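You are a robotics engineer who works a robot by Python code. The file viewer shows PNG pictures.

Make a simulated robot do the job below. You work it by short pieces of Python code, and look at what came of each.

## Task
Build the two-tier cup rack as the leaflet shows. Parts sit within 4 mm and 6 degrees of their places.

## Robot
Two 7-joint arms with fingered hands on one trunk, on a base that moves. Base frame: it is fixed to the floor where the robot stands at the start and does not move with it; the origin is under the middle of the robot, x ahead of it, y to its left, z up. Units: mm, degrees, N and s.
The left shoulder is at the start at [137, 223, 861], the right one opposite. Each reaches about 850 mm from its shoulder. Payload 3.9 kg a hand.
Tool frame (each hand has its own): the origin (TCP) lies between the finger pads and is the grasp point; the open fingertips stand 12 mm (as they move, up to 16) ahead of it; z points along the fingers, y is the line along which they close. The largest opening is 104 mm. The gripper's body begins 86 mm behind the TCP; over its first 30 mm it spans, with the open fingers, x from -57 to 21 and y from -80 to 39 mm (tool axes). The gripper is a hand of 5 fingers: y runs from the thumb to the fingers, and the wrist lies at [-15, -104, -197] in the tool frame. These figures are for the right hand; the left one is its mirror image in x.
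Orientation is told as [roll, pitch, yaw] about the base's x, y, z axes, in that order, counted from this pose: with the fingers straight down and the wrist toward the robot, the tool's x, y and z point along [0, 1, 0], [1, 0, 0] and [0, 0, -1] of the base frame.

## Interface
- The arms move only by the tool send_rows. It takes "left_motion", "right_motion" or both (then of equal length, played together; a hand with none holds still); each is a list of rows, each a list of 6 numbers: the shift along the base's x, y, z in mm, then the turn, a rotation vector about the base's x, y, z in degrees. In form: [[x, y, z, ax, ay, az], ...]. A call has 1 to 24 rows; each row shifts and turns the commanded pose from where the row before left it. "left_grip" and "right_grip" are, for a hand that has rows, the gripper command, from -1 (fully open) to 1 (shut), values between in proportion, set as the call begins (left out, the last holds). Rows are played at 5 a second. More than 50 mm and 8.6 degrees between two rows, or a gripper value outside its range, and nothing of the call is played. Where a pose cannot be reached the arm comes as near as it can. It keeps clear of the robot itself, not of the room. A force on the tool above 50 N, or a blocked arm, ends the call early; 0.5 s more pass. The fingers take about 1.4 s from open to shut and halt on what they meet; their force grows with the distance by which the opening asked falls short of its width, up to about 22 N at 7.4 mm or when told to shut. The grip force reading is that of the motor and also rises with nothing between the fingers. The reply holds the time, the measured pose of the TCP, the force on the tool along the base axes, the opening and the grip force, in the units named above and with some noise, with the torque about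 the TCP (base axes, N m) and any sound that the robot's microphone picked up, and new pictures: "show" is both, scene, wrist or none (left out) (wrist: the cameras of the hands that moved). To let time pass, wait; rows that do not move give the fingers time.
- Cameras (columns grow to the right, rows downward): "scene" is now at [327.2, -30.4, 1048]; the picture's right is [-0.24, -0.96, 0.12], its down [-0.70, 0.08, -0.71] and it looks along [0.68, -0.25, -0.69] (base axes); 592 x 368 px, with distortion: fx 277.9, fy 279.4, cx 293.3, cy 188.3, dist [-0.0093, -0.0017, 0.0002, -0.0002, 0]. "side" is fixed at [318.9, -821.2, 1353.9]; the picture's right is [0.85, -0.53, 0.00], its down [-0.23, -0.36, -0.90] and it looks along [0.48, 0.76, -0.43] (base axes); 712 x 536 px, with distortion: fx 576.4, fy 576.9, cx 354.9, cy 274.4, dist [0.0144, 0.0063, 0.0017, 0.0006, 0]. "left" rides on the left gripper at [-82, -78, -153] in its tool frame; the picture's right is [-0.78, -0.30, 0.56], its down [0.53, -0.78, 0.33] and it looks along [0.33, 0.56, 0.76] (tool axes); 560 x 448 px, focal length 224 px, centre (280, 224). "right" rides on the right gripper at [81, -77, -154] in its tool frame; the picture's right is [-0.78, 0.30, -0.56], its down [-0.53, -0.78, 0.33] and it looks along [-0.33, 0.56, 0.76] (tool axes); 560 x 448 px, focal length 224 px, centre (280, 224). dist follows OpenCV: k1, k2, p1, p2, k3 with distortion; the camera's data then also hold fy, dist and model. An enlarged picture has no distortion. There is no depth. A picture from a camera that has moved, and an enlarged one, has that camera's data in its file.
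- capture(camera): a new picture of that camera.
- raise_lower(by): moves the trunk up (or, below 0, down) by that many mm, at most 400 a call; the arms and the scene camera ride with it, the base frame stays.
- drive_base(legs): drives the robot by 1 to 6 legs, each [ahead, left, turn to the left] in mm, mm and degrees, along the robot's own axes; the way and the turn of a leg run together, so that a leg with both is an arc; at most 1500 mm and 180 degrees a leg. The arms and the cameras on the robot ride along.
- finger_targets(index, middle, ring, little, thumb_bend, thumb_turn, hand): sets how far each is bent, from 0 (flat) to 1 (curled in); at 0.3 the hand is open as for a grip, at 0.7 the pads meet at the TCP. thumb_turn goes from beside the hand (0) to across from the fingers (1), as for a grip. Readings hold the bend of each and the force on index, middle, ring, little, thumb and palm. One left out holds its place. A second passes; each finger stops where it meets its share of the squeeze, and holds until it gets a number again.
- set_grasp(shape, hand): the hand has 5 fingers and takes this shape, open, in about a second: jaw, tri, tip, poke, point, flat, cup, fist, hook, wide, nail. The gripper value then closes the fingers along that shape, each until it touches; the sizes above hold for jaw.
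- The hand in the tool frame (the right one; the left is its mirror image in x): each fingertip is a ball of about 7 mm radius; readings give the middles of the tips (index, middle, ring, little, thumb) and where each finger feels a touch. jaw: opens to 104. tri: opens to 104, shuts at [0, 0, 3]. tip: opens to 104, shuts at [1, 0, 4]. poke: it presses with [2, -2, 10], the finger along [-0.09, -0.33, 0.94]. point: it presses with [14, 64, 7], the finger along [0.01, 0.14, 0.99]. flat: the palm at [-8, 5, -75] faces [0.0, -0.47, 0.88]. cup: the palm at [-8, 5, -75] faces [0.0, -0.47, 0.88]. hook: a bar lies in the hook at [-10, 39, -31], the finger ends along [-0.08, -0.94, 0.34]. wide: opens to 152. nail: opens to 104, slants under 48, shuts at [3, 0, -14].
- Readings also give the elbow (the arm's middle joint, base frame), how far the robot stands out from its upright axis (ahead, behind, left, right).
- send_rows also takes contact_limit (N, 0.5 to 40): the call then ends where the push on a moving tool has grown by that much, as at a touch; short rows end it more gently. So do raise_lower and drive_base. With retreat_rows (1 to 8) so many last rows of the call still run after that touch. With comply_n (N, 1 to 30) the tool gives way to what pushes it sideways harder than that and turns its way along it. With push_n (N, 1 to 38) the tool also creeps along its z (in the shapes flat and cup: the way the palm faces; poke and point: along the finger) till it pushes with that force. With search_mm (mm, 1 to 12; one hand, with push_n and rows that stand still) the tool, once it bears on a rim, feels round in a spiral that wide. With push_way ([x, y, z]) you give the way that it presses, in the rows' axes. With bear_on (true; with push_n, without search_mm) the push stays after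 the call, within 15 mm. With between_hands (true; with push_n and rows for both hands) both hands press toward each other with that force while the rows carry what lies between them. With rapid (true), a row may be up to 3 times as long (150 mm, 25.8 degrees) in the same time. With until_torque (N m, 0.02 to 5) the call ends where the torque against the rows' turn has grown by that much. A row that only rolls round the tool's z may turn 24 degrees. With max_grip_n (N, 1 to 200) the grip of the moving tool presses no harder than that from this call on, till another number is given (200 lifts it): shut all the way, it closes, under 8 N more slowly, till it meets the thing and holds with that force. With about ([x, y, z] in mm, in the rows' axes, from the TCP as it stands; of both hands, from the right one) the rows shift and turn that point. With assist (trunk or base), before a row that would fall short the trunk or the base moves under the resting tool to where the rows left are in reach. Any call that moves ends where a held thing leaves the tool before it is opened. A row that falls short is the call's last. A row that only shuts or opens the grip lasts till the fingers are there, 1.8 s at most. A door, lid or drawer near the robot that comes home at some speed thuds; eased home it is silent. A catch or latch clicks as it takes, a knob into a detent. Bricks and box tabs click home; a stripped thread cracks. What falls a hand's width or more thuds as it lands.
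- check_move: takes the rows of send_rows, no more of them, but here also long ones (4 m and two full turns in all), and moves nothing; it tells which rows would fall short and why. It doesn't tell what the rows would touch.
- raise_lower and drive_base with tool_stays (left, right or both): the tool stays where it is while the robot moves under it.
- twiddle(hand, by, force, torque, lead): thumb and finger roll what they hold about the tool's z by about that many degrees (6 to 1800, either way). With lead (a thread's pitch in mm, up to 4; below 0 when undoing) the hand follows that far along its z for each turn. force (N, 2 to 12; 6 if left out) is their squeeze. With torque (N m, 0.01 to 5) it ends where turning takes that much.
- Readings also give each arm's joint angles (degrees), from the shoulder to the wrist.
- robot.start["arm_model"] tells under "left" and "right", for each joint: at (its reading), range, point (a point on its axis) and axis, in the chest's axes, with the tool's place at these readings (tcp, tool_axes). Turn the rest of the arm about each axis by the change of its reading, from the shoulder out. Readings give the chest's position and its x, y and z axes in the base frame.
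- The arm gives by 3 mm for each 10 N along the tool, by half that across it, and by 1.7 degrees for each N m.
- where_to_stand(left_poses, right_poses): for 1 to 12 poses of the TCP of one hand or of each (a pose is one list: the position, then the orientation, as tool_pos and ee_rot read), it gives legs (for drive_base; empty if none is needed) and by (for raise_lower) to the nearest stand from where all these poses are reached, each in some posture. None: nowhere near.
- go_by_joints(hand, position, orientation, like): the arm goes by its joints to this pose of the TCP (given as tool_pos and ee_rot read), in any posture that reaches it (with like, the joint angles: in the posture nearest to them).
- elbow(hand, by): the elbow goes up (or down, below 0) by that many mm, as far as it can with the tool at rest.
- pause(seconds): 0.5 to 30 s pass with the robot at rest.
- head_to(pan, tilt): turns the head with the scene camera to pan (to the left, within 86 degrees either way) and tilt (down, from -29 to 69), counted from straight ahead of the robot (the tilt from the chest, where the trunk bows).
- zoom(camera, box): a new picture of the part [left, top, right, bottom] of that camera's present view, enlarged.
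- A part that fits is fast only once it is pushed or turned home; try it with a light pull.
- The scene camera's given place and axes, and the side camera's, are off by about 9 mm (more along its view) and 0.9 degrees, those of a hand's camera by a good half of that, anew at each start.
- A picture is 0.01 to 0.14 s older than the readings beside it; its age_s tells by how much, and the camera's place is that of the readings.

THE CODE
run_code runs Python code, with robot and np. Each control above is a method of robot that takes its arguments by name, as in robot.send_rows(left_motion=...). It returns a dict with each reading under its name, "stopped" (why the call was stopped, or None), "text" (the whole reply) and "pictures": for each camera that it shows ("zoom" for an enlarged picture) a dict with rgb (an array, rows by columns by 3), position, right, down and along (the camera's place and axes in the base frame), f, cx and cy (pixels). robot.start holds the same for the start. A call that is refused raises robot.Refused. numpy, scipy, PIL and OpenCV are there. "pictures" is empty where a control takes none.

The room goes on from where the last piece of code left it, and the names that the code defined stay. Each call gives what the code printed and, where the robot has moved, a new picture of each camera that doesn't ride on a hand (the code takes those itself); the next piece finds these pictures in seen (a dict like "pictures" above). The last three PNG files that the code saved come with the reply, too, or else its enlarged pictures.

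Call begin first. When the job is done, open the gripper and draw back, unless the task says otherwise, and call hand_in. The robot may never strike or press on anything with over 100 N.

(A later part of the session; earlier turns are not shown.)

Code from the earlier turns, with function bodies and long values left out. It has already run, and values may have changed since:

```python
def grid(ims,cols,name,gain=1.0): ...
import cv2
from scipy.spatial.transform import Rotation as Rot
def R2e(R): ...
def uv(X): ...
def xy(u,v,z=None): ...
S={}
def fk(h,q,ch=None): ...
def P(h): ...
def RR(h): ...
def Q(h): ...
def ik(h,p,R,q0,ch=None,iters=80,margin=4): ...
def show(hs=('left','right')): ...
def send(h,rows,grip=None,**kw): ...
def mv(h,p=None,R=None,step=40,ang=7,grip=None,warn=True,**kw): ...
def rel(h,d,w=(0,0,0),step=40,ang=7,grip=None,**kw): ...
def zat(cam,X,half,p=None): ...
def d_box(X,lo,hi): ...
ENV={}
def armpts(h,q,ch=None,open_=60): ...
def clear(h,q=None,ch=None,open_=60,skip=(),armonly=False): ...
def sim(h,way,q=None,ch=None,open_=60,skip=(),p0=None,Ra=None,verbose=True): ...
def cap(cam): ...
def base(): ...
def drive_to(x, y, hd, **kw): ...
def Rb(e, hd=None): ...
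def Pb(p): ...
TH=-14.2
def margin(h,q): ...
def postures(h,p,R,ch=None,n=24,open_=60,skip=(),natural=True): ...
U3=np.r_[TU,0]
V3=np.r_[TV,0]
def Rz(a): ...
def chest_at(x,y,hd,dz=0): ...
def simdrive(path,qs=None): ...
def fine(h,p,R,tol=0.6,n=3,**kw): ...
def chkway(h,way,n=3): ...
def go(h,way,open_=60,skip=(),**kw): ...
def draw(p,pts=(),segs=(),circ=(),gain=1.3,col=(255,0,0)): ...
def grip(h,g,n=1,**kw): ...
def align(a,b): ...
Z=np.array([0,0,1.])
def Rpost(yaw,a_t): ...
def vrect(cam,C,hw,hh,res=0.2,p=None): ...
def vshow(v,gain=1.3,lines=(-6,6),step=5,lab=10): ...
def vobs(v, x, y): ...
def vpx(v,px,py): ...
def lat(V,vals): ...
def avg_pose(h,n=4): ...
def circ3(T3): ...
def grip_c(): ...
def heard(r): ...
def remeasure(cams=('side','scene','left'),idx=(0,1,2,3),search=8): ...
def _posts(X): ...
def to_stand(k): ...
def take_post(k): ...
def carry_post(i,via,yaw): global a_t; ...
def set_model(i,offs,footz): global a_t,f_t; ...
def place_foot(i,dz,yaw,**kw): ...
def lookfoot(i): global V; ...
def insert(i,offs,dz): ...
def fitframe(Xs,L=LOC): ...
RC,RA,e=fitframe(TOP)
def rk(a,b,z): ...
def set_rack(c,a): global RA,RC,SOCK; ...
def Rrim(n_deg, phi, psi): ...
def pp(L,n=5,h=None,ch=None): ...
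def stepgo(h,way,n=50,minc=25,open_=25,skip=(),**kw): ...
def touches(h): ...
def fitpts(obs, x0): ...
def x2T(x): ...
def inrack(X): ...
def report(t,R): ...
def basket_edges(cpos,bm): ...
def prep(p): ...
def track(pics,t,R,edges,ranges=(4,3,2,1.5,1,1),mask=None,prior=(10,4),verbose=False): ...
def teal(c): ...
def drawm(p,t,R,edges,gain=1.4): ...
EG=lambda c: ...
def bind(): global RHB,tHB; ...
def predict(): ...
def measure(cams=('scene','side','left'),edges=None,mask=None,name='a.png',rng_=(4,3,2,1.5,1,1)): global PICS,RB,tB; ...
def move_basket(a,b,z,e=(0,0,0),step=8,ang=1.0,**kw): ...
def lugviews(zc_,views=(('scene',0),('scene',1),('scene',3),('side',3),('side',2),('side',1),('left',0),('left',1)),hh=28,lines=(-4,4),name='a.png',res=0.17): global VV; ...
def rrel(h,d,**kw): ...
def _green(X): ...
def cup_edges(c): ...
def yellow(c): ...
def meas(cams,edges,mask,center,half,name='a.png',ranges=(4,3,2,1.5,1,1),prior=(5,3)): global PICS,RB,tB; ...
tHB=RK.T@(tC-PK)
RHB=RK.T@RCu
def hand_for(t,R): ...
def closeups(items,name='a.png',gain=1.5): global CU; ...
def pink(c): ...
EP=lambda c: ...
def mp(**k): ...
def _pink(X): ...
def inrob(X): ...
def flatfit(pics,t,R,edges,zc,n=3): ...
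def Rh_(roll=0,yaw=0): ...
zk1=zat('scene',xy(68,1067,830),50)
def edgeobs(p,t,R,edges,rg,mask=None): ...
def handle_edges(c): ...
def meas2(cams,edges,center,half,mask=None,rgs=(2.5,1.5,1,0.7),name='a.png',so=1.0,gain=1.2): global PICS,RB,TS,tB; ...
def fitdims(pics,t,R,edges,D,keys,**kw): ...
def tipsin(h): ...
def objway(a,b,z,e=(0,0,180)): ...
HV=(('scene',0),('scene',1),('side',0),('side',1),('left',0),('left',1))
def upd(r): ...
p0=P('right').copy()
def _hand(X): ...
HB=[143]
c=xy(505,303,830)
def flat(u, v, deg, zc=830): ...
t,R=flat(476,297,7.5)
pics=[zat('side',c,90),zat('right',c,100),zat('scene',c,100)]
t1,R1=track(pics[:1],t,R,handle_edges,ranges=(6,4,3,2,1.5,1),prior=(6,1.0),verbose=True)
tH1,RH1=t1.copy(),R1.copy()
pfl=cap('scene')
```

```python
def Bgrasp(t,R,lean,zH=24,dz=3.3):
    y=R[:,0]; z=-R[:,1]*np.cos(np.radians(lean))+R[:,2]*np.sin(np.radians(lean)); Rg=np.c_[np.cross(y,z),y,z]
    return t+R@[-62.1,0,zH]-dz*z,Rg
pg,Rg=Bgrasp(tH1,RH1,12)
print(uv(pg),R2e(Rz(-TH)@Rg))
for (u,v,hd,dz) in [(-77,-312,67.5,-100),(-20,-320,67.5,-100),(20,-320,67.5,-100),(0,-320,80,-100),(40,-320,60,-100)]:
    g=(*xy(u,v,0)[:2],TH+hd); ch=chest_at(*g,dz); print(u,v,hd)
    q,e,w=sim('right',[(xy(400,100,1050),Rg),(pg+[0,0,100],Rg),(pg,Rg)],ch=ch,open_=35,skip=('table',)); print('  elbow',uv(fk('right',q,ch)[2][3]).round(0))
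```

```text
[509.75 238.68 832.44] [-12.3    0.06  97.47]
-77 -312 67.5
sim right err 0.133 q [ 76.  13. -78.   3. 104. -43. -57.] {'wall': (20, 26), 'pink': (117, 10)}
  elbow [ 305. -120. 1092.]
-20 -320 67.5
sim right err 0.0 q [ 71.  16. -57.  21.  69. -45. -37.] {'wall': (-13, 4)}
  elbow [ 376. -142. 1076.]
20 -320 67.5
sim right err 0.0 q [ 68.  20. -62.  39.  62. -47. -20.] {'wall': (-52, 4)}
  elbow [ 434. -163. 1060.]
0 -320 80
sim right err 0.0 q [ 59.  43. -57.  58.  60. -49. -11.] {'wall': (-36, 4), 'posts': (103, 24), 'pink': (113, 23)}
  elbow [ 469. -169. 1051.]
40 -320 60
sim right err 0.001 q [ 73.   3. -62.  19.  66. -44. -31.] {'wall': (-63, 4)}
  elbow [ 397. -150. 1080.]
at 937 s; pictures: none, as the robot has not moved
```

```python
for (u,v,hd,dz) in [(-30,-320,70,-120),(0,-320,75,-120),(-40,-315,78,-150)]:
    g=(*xy(u,v,0)[:2],TH+hd); ch=chest_at(*g,dz); print(u,v,hd)
    pp(postures('right',pg,Rg,ch,n=16,open_=35,skip=('table',)),4,'right',ch)
def interarm(qL,qR,ch,oL=35,oR=14):
    XL,rL=armpts('left',qL,ch,oL); XR,rR=armpts('right',qR,ch,oR)
    D=np.linalg.norm(XL[:,None]-XR[None],axis=2)-rL[:,None]-rR[None]; i=np.unravel_index(D.argmin(),D.shape); return round(D.min()),i
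standE=(*xy(-30,-320,0)[:2],TH+70); chE=chest_at(*standE)
Rrel=Rg.T@RH1; trel=Rg.T@(tH1-pg)
res=[]
qR0=np.array([50,20,-30,90,30,-50,0.]); qL0=np.array([70,40,-40,90,90,-70,-20.])
for yaw in (-30,0,30,60):
  for tilt in (-20,0,20,40):
    for pit in (0,25,50):
      # x_H (from held leg along the bar) heading 90-yaw in robot frame; tilt: top toward the robot; pit: top toward the left
      Rw=Rz(standE[2])@Rz(-yaw)@Rot.from_euler('x',-pit,degrees=True).as_matrix()@Rot.from_euler('y',-tilt,degrees=True).as_matrix()@Rz(90)
      tw=rk(0,-60,1150)
      Rh=Rw@Rrel.T; ph=tw-Rh@trel
      best=None
      for q7 in (-100,100):
        q0=qR0.copy(); q0[6]=q7
        q,e=ik('right',ph,Rh,q0,chE,margin=3)
        if e<3e-3 and (best is None or margin('right',q)>margin('right',best)): best=q
      if best is None: continue
      for sg in (1,-1):
        Rl=Rw@np.diag([sg,-sg,-1.]); pl=tw+Rw@[4,0,62.5]
        ql,e=ik('left',pl,Rl,qL0,chE,margin=3)
        if e<3e-3:
            c=min(v[0] for h,q_ in(('left',ql),('right',best)) for v in clear(h,q_,chE,20).values())
            res.append((yaw,tilt,pit,sg,round(margin('right',best)),round(margin('left',ql)),interarm(ql,best,chE),c,best.round(0).tolist(),ql.round(0).tolist()))
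res.sort(key=lambda r:-min(r[4],r[5]))
for r_ in res[:14]: print(r_)
```

```text
-30 -320 70
   [ 66.  19. -33.  31.  47. -54. -36.] margin 29 clear 19 wall ('elbow', [375.0, -146.0, 1036.0])
   [ 74.  25. -74.  31.  81. -44. -30.] margin 29 clear 18 wall ('elbow', [399.0, -152.0, 1072.0])
   [ 81.  25. -98.  31. 102. -38. -30.] margin 29 clear 18 wall ('elbow', [402.0, -148.0, 1096.0])
   [ 66.   3.  30.  31.  -5. -60. -55.] margin 26 clear 18 wall ('elbow', [316.0, -112.0, 1029.0])
0 -320 75
   [ 54.   7.  18.  52.   6. -70. -47.] margin 30 clear 18 wall ('elbow', [332.0, -117.0, 971.0])
   [ 52.  15.   1.  52.  20. -68. -38.] margin 38 clear 18 wall ('elbow', [367.0, -136.0, 971.0])
   [ 55.  26. -25.  52.  39. -62. -26.] margin 49 clear 18 wall ('elbow', [414.0, -158.0, 991.0])
   [ 62.  34. -52.  52.  57. -53. -17.] margin 50 clear 18 wall ('elbow', [449.0, -168.0, 1029.0])
-40 -315 78
   [ 54.  20.   6.  52.  21. -72. -42.] margin 43 clear 18 wall ('elbow', [347.0, -122.0, 955.0])
   [ 63.  41. -48.  52.  61. -56. -22.] margin 50 clear 18 wall ('elbow', [427.0, -163.0, 1014.0])
   [ 59.  37. -37.  52.  54. -60. -25.] margin 50 clear 18 wall ('elbow', [416.0, -159.0, 997.0])
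   [ 55.  30. -17.  52.  39. -66. -31.] margin 49 clear 18 wall ('elbow', [389.0, -146.0, 971.0])
(-30, -20, 50, 1, 42, 47, (36, (np.int64(27), np.int64(26))), 93, [68.0, 19.0, -46.0, 88.0, 62.0, -65.0, -129.0], [67.0, 31.0, -45.0, 88.0, 63.0, -68.0, 81.0])
(0, 0, 50, 1, 40, 55, (36, (np.int64(27), np.int64(26))), 86, [57.0, 17.0, -45.0, 103.0, 29.0, -63.0, -111.0], [67.0, 32.0, -44.0, 84.0, 72.0, -60.0, 55.0])
(0, 20, 50, 1, 41, 39, (37, (np.int64(27), np.int64(26))), 66, [54.0, 27.0, -48.0, 103.0, 45.0, -39.0, -131.0], [53.0, 31.0, -38.0, 105.0, 36.0, -59.0, 79.0])
(0, 20, 25, 1, 44, 37, (36, (np.int64(27), np.int64(26))), 45, [44.0, 28.0, -46.0, 100.0, 42.0, -13.0, -120.0], [68.0, 25.0, -49.0, 102.0, 32.0, -78.0, 69.0])
(0, 0, 25, 1, 39, 36, (36, (np.int64(27), np.int64(26))), 69, [43.0, 18.0, -36.0, 105.0, 30.0, -44.0, -104.0], [80.0, 23.0, -53.0, 79.0, 59.0, -79.0, 55.0])
(30, 40, 50, 1, 35, 46, (37, (np.int64(27), np.int64(26))), 57, [45.0, 19.0, -49.0, 109.0, 2.0, -45.0, -115.0], [48.0, 35.0, -36.0, 98.0, 59.0, -35.0, 48.0])
(30, 20, 50, 1, 32, 52, (36, (np.int64(27), np.int64(26))), 80, [50.0, 9.0, -50.0, 106.0, -6.0, -68.0, -101.0], [63.0, 29.0, -39.0, 75.0, 90.0, -54.0, 21.0])
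(0, 40, 25, 1, 52, 30, (36, (np.int64(27), np.int64(26))), 28, [59.0, 36.0, -74.0, 88.0, 43.0, 24.0, -120.0], [50.0, 18.0, -43.0, 114.0, -3.0, -78.0, 70.0])
(0, -20, 25, 1, 34, 29, (36, (np.int64(27), np.int64(26))), 93, [51.0, 11.0, -34.0, 101.0, 27.0, -67.0, -90.0], [92.0, 9.0, -55.0, 39.0, 76.0, -86.0, 31.0])
(0, -20, 50, 1, 29, 39, (36, (np.int64(27), np.int64(26))), 92, [63.0, 6.0, -44.0, 95.0, 22.0, -83.0, -98.0], [79.0, 19.0, -46.0, 48.0, 92.0, -76.0, 27.0])
(30, 40, 25, 1, 29, 41, (36, (np.int64(27), np.int64(26))), 26, [24.0, 6.0, -33.0, 102.0, -24.0, -13.0, -104.0], [53.0, 34.0, -39.0, 103.0, 45.0, -45.0, 41.0])
(-30, 40, 50, -1, 28, 44, (5, (np.int64(26), np.int64(26))), 71, [57.0, 6.0, -10.0, 54.0, 98.0, -87.0, 134.0], [73.0, 31.0, -55.0, 100.0, 74.0, -68.0, -87.0])
(0, 40, 0, 1, 43, 26, (36, (np.int64(27), np.int64(26))), -8, [38.0, 20.0, -49.0, 76.0, 24.0, 40.0, -107.0], [62.0, 16.0, -56.0, 109.0, -4.0, -89.0, 57.0])
(30, 20, 25, 1, 26, 52, (36, (np.int64(27), np.int64(26))), 57, [29.0, 3.0, -38.0, 107.0, -28.0, -41.0, -89.0], [71.0, 29.0, -46.0, 84.0, 70.0, -60.0, 26.0])
at 937 s; pictures: none, as the robot has not moved
```

```python
standE=(*xy(-30,-322,0)[:2],TH+72); b=base()
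w1=(*xy(-450,100,0)[:2],b[2]); w2=(w1[0],w1[1],standE[2]); w3=(*xy(-430,-325,0)[:2],standE[2])
c=simdrive([w1,w2,w3])
if c>50:
    upd(robot.head_to(pan=0,tilt=40))
    drive_to(*w1); drive_to(*w3)
    pR=Pb([400,-200,1100]); RRp=Rb([-12,0,25])
    L=postures('right',pR,RRp,n=16); pp(L,6,'right',chest_at(*standE))
```

```text
drive clearance {('left', 'handles'): (129, 25), ('right', 'posts'): (112, 4), ('right', 'pink'): (138, 4)}
base [ -39.8 -189.4  -17.5] uv [-454.49   92.95] out [431.0, 308.0, 551.0, 594.0]
base [-142.  -601.8   55.5] uv [-452.4  -331.92] out [431.0, 308.0, 552.0, 593.0]
   [ 69.  57. -60. 133.  56. -87.  39.] margin 11 clear 329 posts ('elbow', [495.0, -294.0, 1209.0])
   [ 80.  59. -72. 133.  58. -82.  43.] margin 11 clear 329 posts ('elbow', [501.0, -300.0, 1243.0])
   [ 58.  52. -46. 133.  53. -94.  34.] margin 11 clear 329 posts ('elbow', [482.0, -286.0, 1168.0])
   [  42.   35.  -24.  133.   42. -111.   19.] margin 4 clear 314 table ('elbow', [421.0, -258.0, 1078.0])
at 950 s; pictures: scene, side
```

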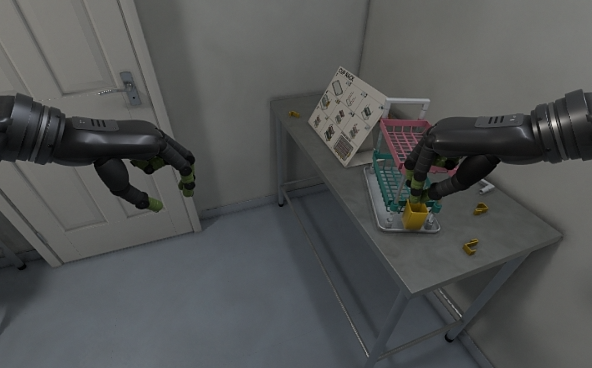

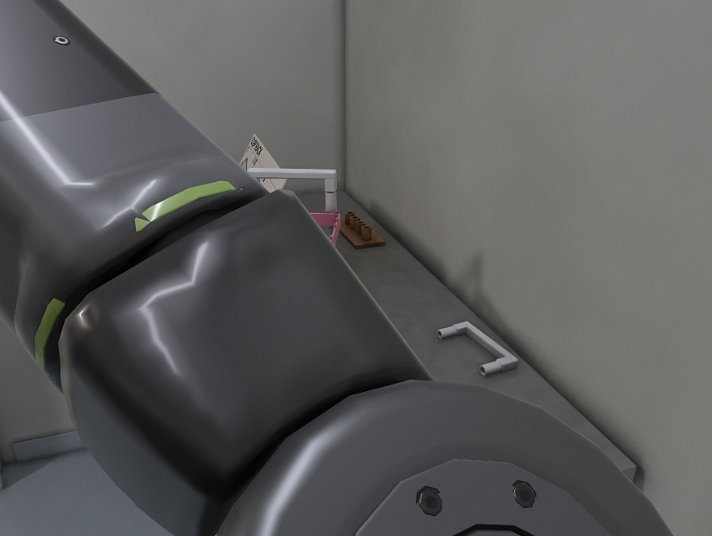

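```python
pR=Pb([450,-250,1080]); RRp=Rb([-5,-45,20])
stepgo('right',[(pR,RRp)],n=120,open_=10)
print(inrob(S['right_elbow']))
L=postures('right',pR,RRp,n=16); pp(L,6,'right',chest_at(*standE))
```

```text
at [ -61.    2. 1080.] elbow [  70. -480. 1177.] q [ 10.  75. -31. 134. -17. -34.  82.] {}
[  42.41 -541.4  1177.3 ]
   [  86.   80. -114.  133.  -32.  -41.  108.] margin 11 clear 297 table ('elbow', [512.0, -419.0, 1255.0])
   [ 14.  76. -35. 133. -19. -34.  85.] margin 11 clear 297 table ('elbow', [496.0, -449.0, 1183.0])
   [ 50.  81. -76. 133. -27. -38.  99.] margin 11 clear 297 table ('elbow', [508.0, -432.0, 1227.0])
   [ -5.  54.  -5. 133.  12. -32.  38.] margin 11 clear 288 counter ('elbow', [436.0, -467.0, 1072.0])
   [ -4.  25.   9. 133.  37. -46.  -7.] margin 11 clear 292 counter ('elbow', [320.0, -431.0, 972.0])
   [ -1.  13.  15. 133.  41. -54. -20.] margin 11 clear 297 table ('elbow', [267.0, -400.0, 950.0])
at 957 s; pictures: scene, side
```

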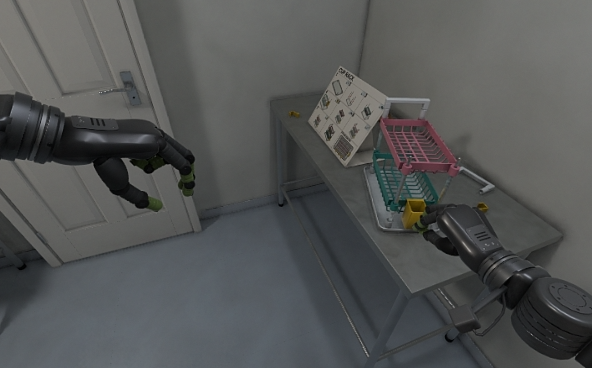

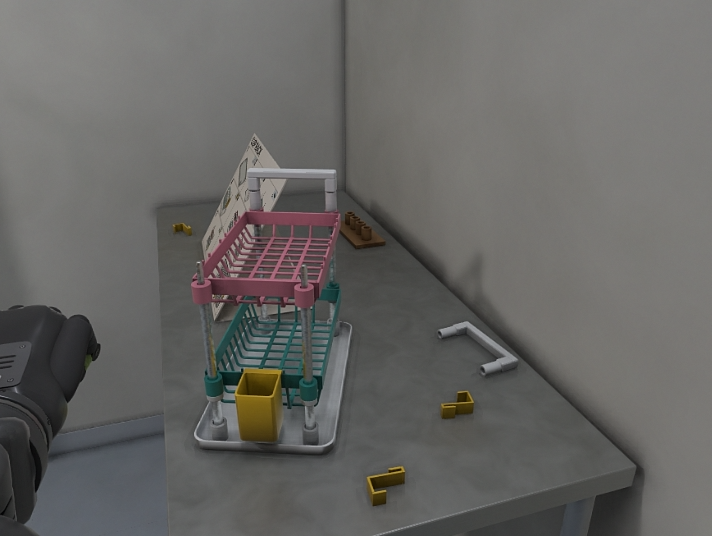

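```python
zk2=zat('side',xy(257,55,830),40); zk3=zat('side',xy(403,162,830),40)
for k in range(2):
    upd(robot.elbow(hand='right',by=-100)); print(inrob(S['right_elbow']),Q('right').round(0),inrob(P('right')))
b=base(); simdrive([standE])
grid([zk2['rgb'],zk3['rgb'],zk1['rgb']],2,'a.png',1.4)
```

```text
[  11.15 -494.32 1079.6 ] [ -6.  55.  -6. 134.   9. -33.  42.] [ 449.81 -249.99 1080.8 ]
[   3.88 -376.76  980.7 ] [ -5.  28.   8. 134.  35. -44.  -2.] [ 449.38 -249.2  1080.4 ]
drive clearance {('right', 'posts'): (91, 23), ('right', 'pink'): (114, 23)}
at 962 s; pictures: scene, side, a.png
```

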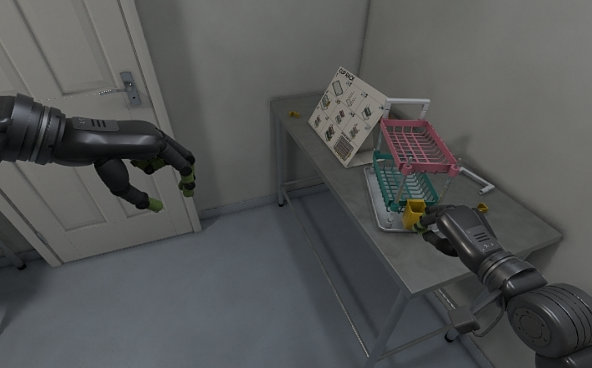

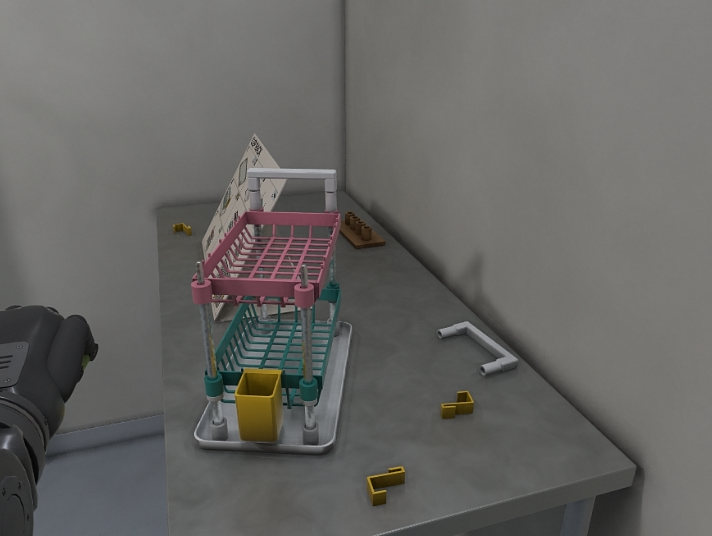

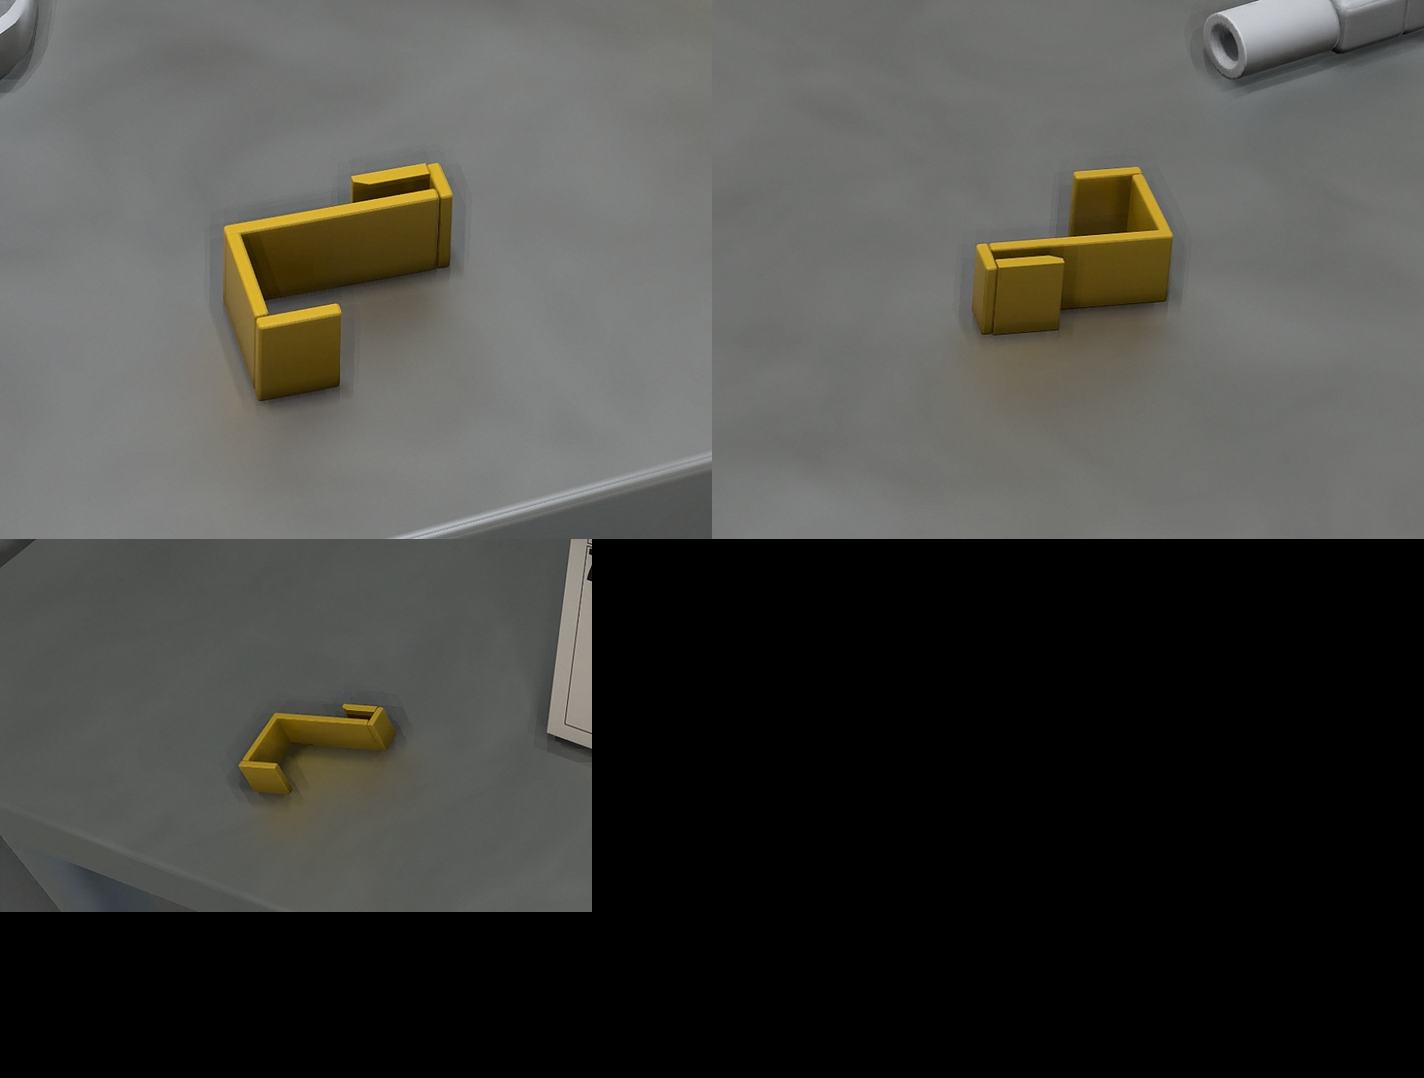

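```python
drive_to(*standE)
print(uv(P('right')),uv(S['right_elbow']))
pg,Rg=Bgrasp(tH1,RH1,14)
w1=[(xy(420,120,1060),Rb([-10,-25,22])),(xy(470,200,1040),Rg)]
q,e,w=sim('right',w1,open_=35); print(uv(fk('right',q)[2][3]))
b=base(); ch=chest_at(*b,-120)
q,e,w=sim('right',[(pg+[0,0,50],Rg),(pg,Rg)],q=q,ch=ch,open_=35,skip=('table',)); print(uv(fk('right',q,ch)[2][3]))
```

```text
base [ 265.5 -696.8   57.3] uv [ -34.05 -324.05] out [474.0, 308.0, 552.0, 450.0]
[ 344.16   26.33 1080.7 ] [ 329.6  -438.75  982.  ]
sim right err 0.0 q [ 58.  26. -25.  65.  37. -75. -21.] {'wall': (59, 26)}
[ 394.99 -185.38 1126.2 ]
sim right err 0.001 q [ 64.  19. -25.  32.  40. -55. -37.] {'wall': (19, 26)}
[ 366.3  -146.16 1028.77]
at 967 s; pictures: scene, side
```

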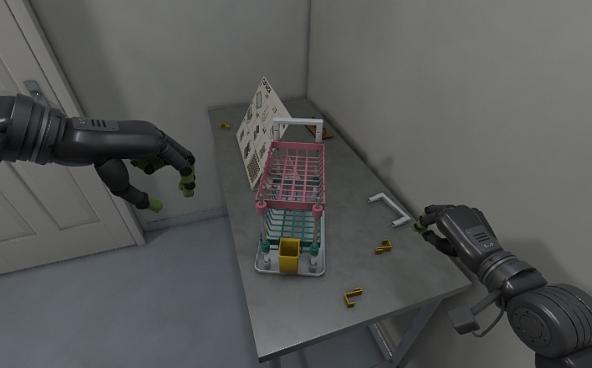

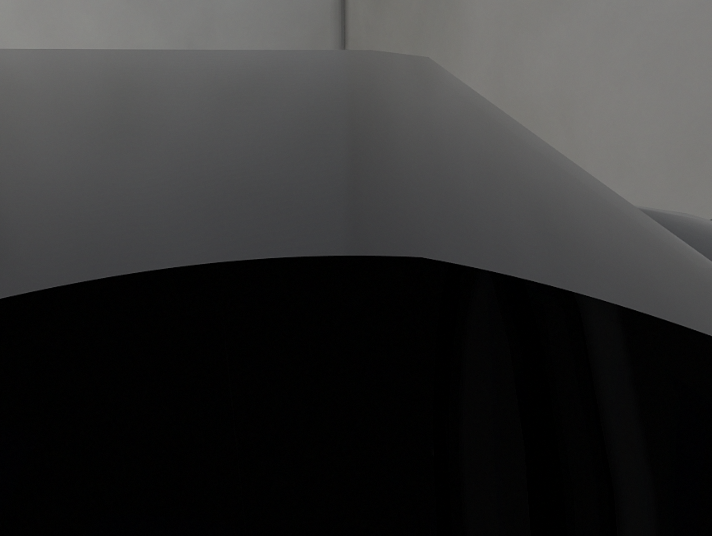

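```python
grip('right',0.33,n=4,max_grip_n=12)
stepgo('right',w1,n=60,open_=35)
upd(robot.raise_lower(by=-120)); print(uv(P('right')),uv(P('left')),{k:v for h in('left','right') for k,v in clear(h,open_=35).items() if v[0]<100})
upd(robot.head_to(pan=-15,tilt=45))
c=tH1+RH1@[0,0,35]; pics=[zat('scene',c,90),zat('right',c,100)]
t1,R1=track(pics,tH1,RH1,handle_edges,ranges=(3,2,1.5,1),prior=(3,0.4),verbose=True); print(uv(t1),uv(tH1),Rot.from_matrix(R1@RH1.T).as_rotvec(degrees=True))
grid([drawm(p,t1,R1,handle_edges,1.2) for p in pics]+[cap('right')['rgb']],2,'a.png')
```

```text
at [ 423.  121. 1061.] elbow [ 403. -317. 1032.] q [ 26.  35.  -7. 107.  38. -62.  -5.] {}
 at [ 470.  200. 1039.] elbow [ 398. -185. 1122.] q [ 57.  27. -25.  68.  38. -75. -21.] {'wall': (61, 26)}
[468.86 198.79 920.7 ] [ -75.95   90.64 1100.4 ] {'table': (89, 23), 'wall': (62, 26)}
edge fit: n 251 median 0.25
[479.25 297.61 826.15] [478.57 297.22 829.03] [ 0.3  -0.95  0.04]
at 979 s; pictures: scene, side, a.png
```

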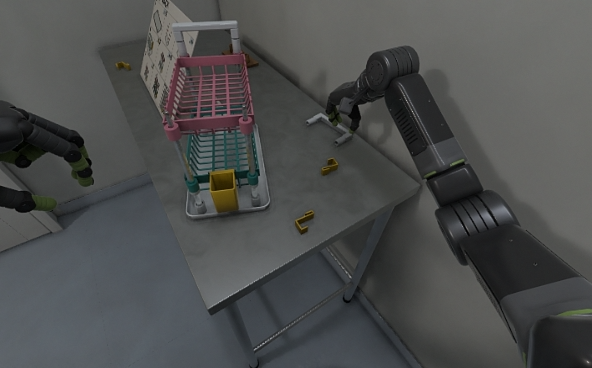

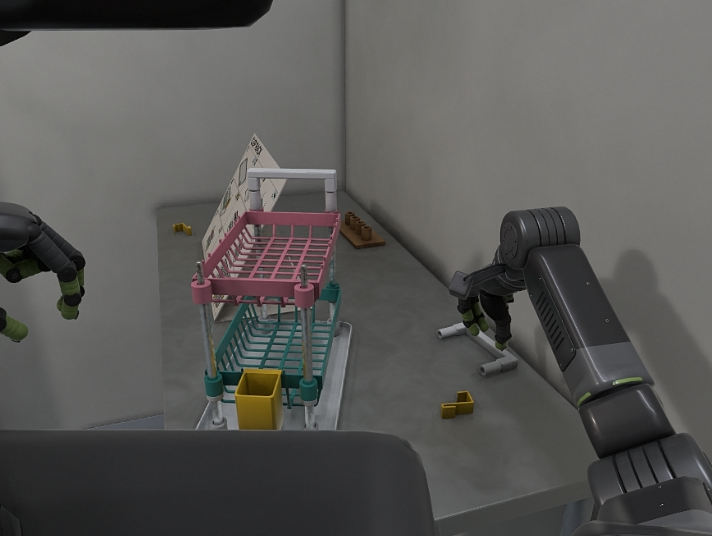

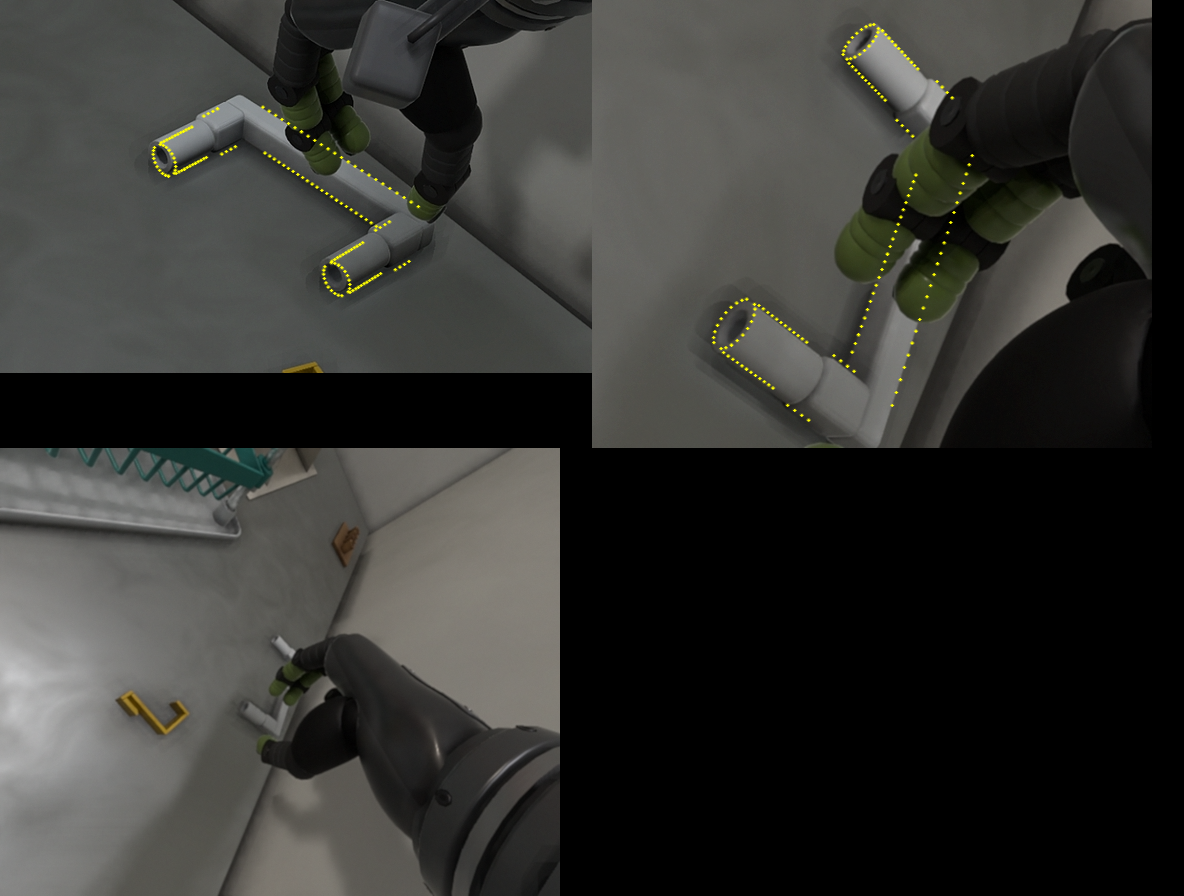

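```python
tH1=xy(478.8,297.4,829.5)
pg,Rg=Bgrasp(tH1,RH1,15,zH=34); print(uv(pg))
mv('right',pg+[0,0,45]-8*U3,Rg,step=8,contact_limit=4); fine('right',pg+[0,0,20],Rg)
c=tH1+RH1@[-55,0,35]
closeups([('scene',c,60),('side',c,60),('right',c,55)])
grid([drawm(p,tH1,RH1,handle_edges,1.3) for p in CU],2,'a.png'); show(['right'])
```

```text
[519.73 240.14 832.92]
right [ 940.8 -286.4  851.7] [-14.9, 0.3, 83.3] F [-0.3, -0.9, -0.6] M [0.02, 0.03, 0.0] w 34.6 gf 0.0 ff [0.0, 0.0, 0.0, 0.0, 0.0, 0.1] q [62.8, 22.7, -22.2, 46.1, 36.9, -62.2, -32.8]
at 987 s; pictures: scene, side, a.png
```

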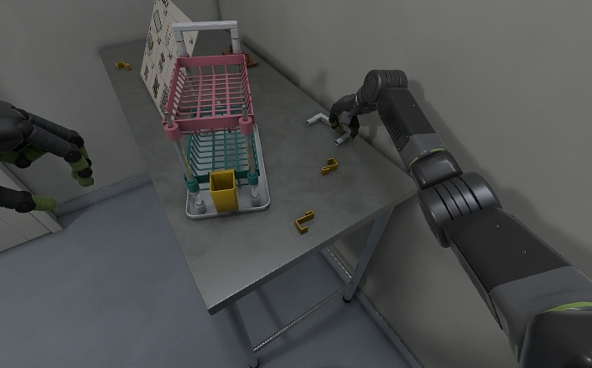

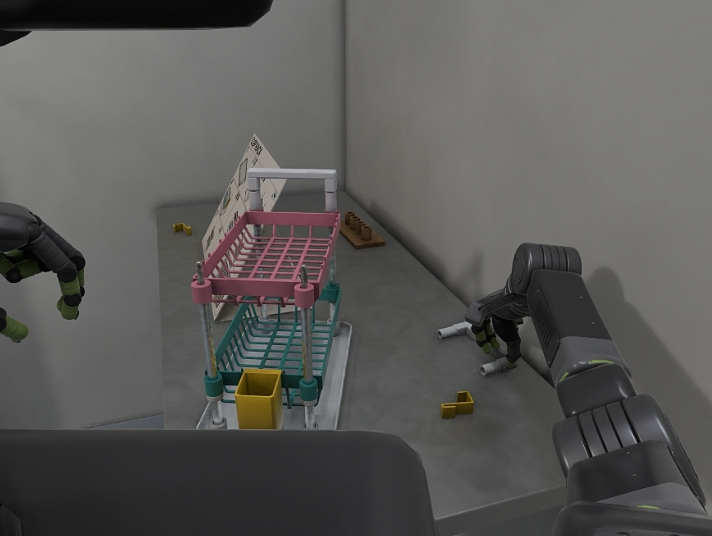

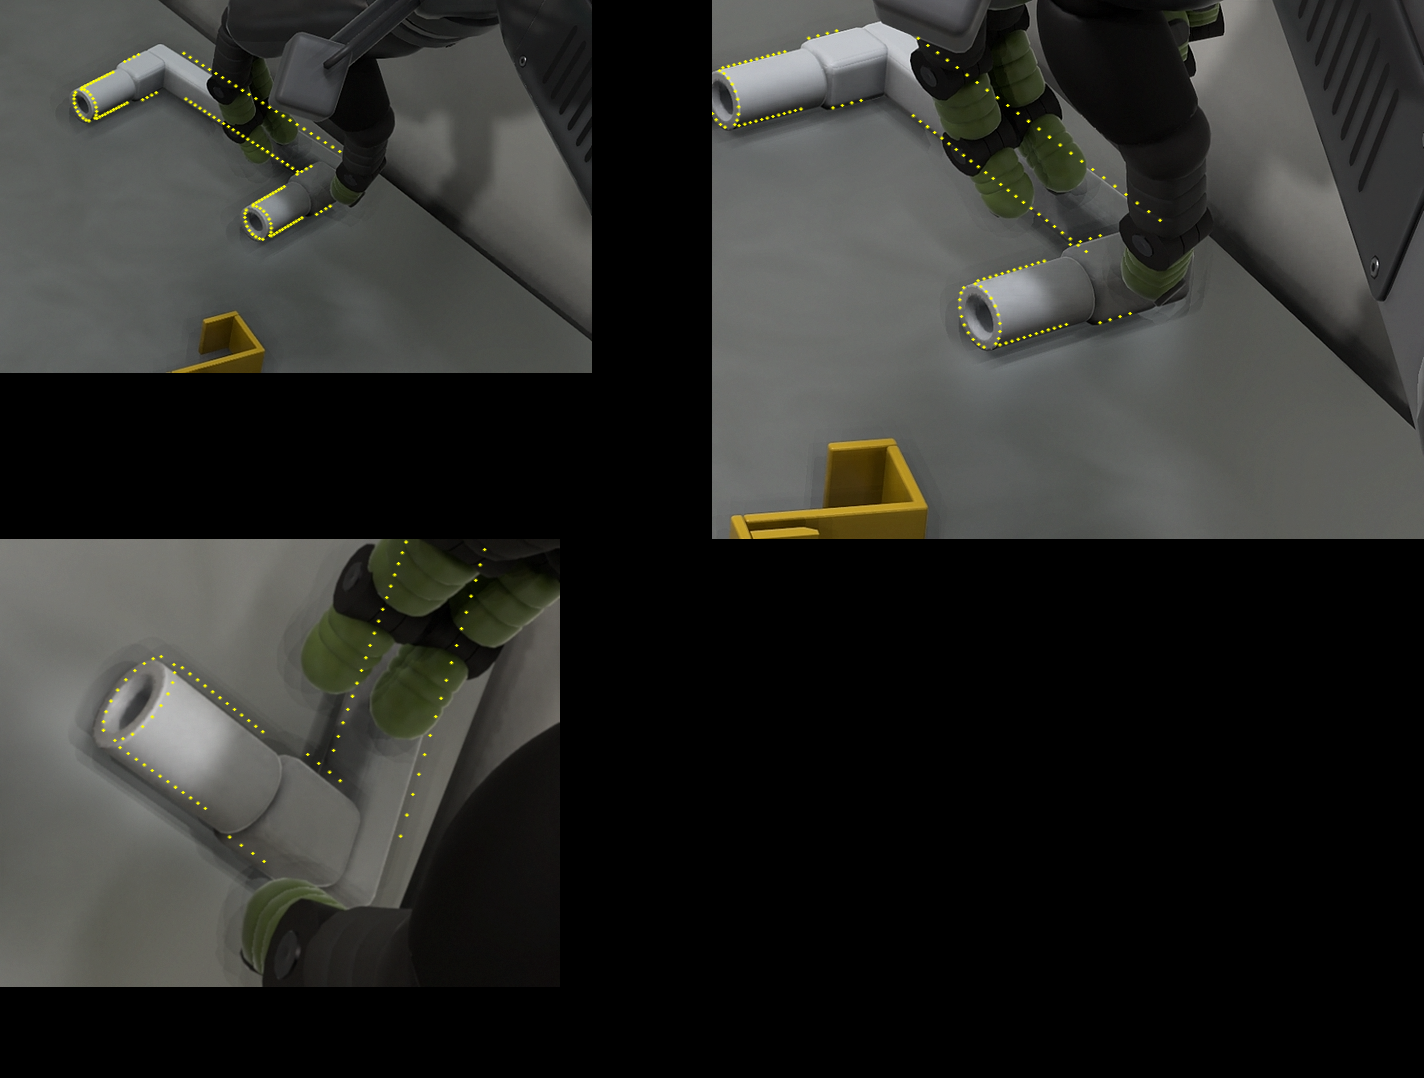

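```python
rel('right',-1.2*RH1[:,2]-1.0*RH1[:,0])
r=rel('right',[0,0,-22],step=2,contact_limit=2.0); print(uv(P('right'))); show(['right'])
if P('right')[2]<836:
    rel('right',[0,0,1.2])
    grip('right',0.55,n=3,max_grip_n=7); grip('right',1,n=1,max_grip_n=7); show(['right'])
    grip('right',1,n=4,max_grip_n=12); show(['right']); print(S['right_fingertips'])
closeups([('scene',c,60),('side',c,60),('right',c,55)])
grid([drawm(p,tH1,RH1,handle_edges,1.3) for p in CU],2,'a.png')
```

```text
STOPPED: stopped in row 11 (right hand): the force on the tool changed by as much as was asked; the commanded pose now lies on the row's line, as far along as the tool got
[518.88 238.37 834.5 ]
right [ 939.5 -287.2  834.5] [-14.9, 0.2, 83.4] F [-1.0, 0.1, 1.3] M [0.01, 0.0, 0.01] w 34.7 gf 0.0 ff [0.9, 0.1, 0.0, 0.1, 0.0, 0.0] q [61.5, 22.3, -22.1, 45.1, 36.9, -60.0, -33.4]
right [ 939.5 -285.5  835.3] [-14.9, 0.3, 83.3] F [-0.6, -0.5, -0.7] M [-0.01, 0.0, 0.01] w 16.5 gf 7.0 ff [0.9, 1.7, 0.0, 0.0, 2.7, 0.1] q [61.9, 22.2, -22.2, 44.6, 36.9, -60.0, -33.6]
right [ 939.5 -285.5  835.3] [-14.9, 0.3, 83.3] F [0.9, -0.5, -1.4] M [0.0, 0.03, -0.01] w 13.4 gf 11.9 ff [4.8, 5.8, 0.0, 0.0, 10.5, 0.1] q [61.9, 22.2, -22.2, 44.6, 36.9, -60.0, -33.6]
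[[9.8, 13.4, 3.5], [-9.4, 13.0, 4.6], [-24.3, -5.8, -64.5], [-36.7, -6.1, -69.3], [0.6, -14.3, 3.2]]
at 994 s; pictures: scene, side, a.png
```

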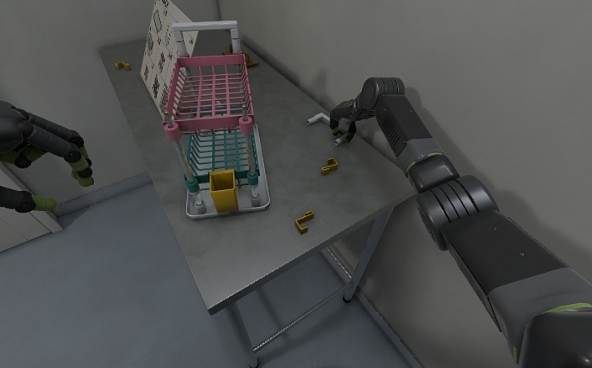

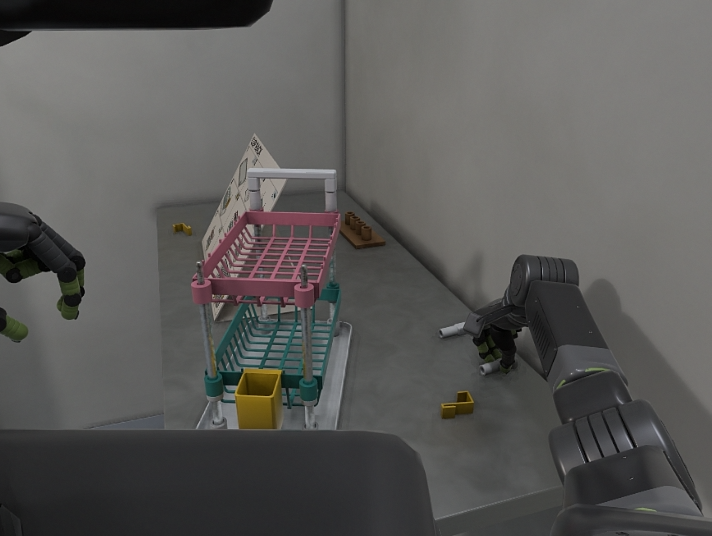

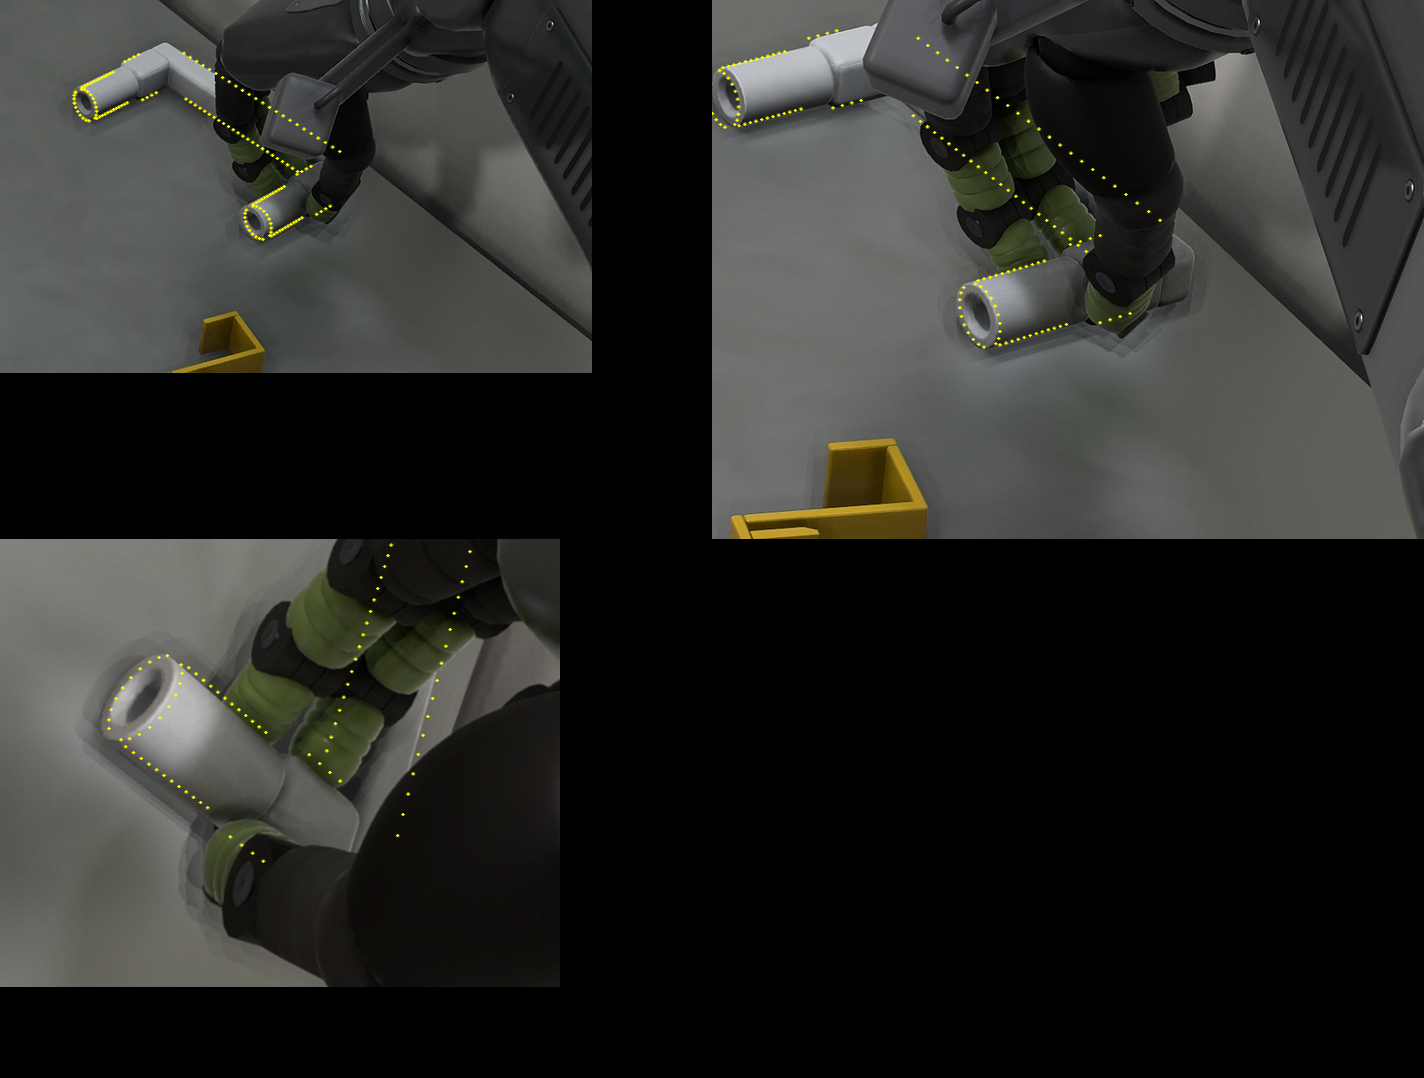

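```python
HOLD='right'; tB,RB=tH1.copy(),RH1.copy(); bind()
rel('right',np.array([0,0,20.])-5*U3,step=4); rel('right',np.array([0,0,40.])-50*U3-20*V3,step=12); upd(robot.pause(seconds=0.6))
meas2(['scene','side','right'],handle_edges,[0,0,30],95); show(['right'])
stepgo('right',[(xy(440,170,1000),RR('right'))],n=60,open_=14,step=20)
upd(robot.raise_lower(by=120)); print(uv(P('right')),S['trunk travel left (down, up)'])
hd=base()[2]
def Rover(yaw,tilt,pit): return Rz(hd-yaw)@Rot.from_euler('x',-pit,degrees=True).as_matrix()@Rot.from_euler('y',-tilt,degrees=True).as_matrix()@Rz(90)
HPTS=np.array([[s*62,0,z] for s in(-1,1) for z in(0,30,60)]+[[0,0,60]],float)
def objclear(way,pts=None,rad=10):
    pts=HPTS if pts is None else pts
    p0,Ra=P(HOLD),RR(HOLD); worst={}
    for p1,R1 in way:
        w=Rot.from_matrix(R1@Ra.T).as_rotvec()
        for s in np.linspace(0,1,15):
            R=Rot.from_rotvec(w*s).as_matrix()@Ra; X=(pts@RHB.T+tHB)@R.T+p0+(p1-p0)*s
            for k,f in ENV.items(): worst[k]=min(worst.get(k,999),int(f(X).min()-rad))
        p0,Ra=p1,R1
    print('object clearance',{k:v for k,v in worst.items() if v<100})
Rw=Rover(0,0,40); tw=rk(0,-50,1160)
pO,RO=hand_for(tw,Rw)
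way=[(xy(330,150,1220),RR('right')),(pO+[0,0,30],RO),(pO,RO)]
sim('right',way,open_=14); objclear(way); print(inrack(pO))
```

```text
{} median 0.09 offs [[-1.6, -0.2], [0.5, 0.1], [-0.3, 1.4]]
  cam residuals [[-1.5, 0.2], [0.1, -0.6], [-0.3, 1.5]]
in rack [238.16  56.96 886.59] [ 89.71   1.5  118.73]  moved in hand [ 1.5  2.8 -3. ] [-1.4  0.2 -1.2]
right [ 880.  -293.7  895.4] [-14.9, 0.3, 83.3] F [0.0, -0.4, -0.1] M [-0.03, 0.01, -0.02] w 13.4 gf 12.6 ff [4.6, 5.8, 0.0, 0.0, 10.4, 0.0] q [57.4, 24.6, -22.6, 68.2, 33.6, -74.6, -20.5]
 at [ 438.  168. 1003.] elbow [ 414. -176. 1005.] q [ 61.  29. -20.  86.  37. -94. -14.] {'wall': (89, 4)}
[ 439.69  170.98 1121.1 ] [-383.0, 8.0]
sim right err 0.0 q [ 71.  33. -65. 102.  37. -41. -91.] {'wall': (79, 4), 'posts': (97, 16)}
object clearance {'wall': 92, 'posts': 80, 'pink': 53}
[  29.19  -54.95 1226.09]
at 1002 s; pictures: scene, side, a.png
```

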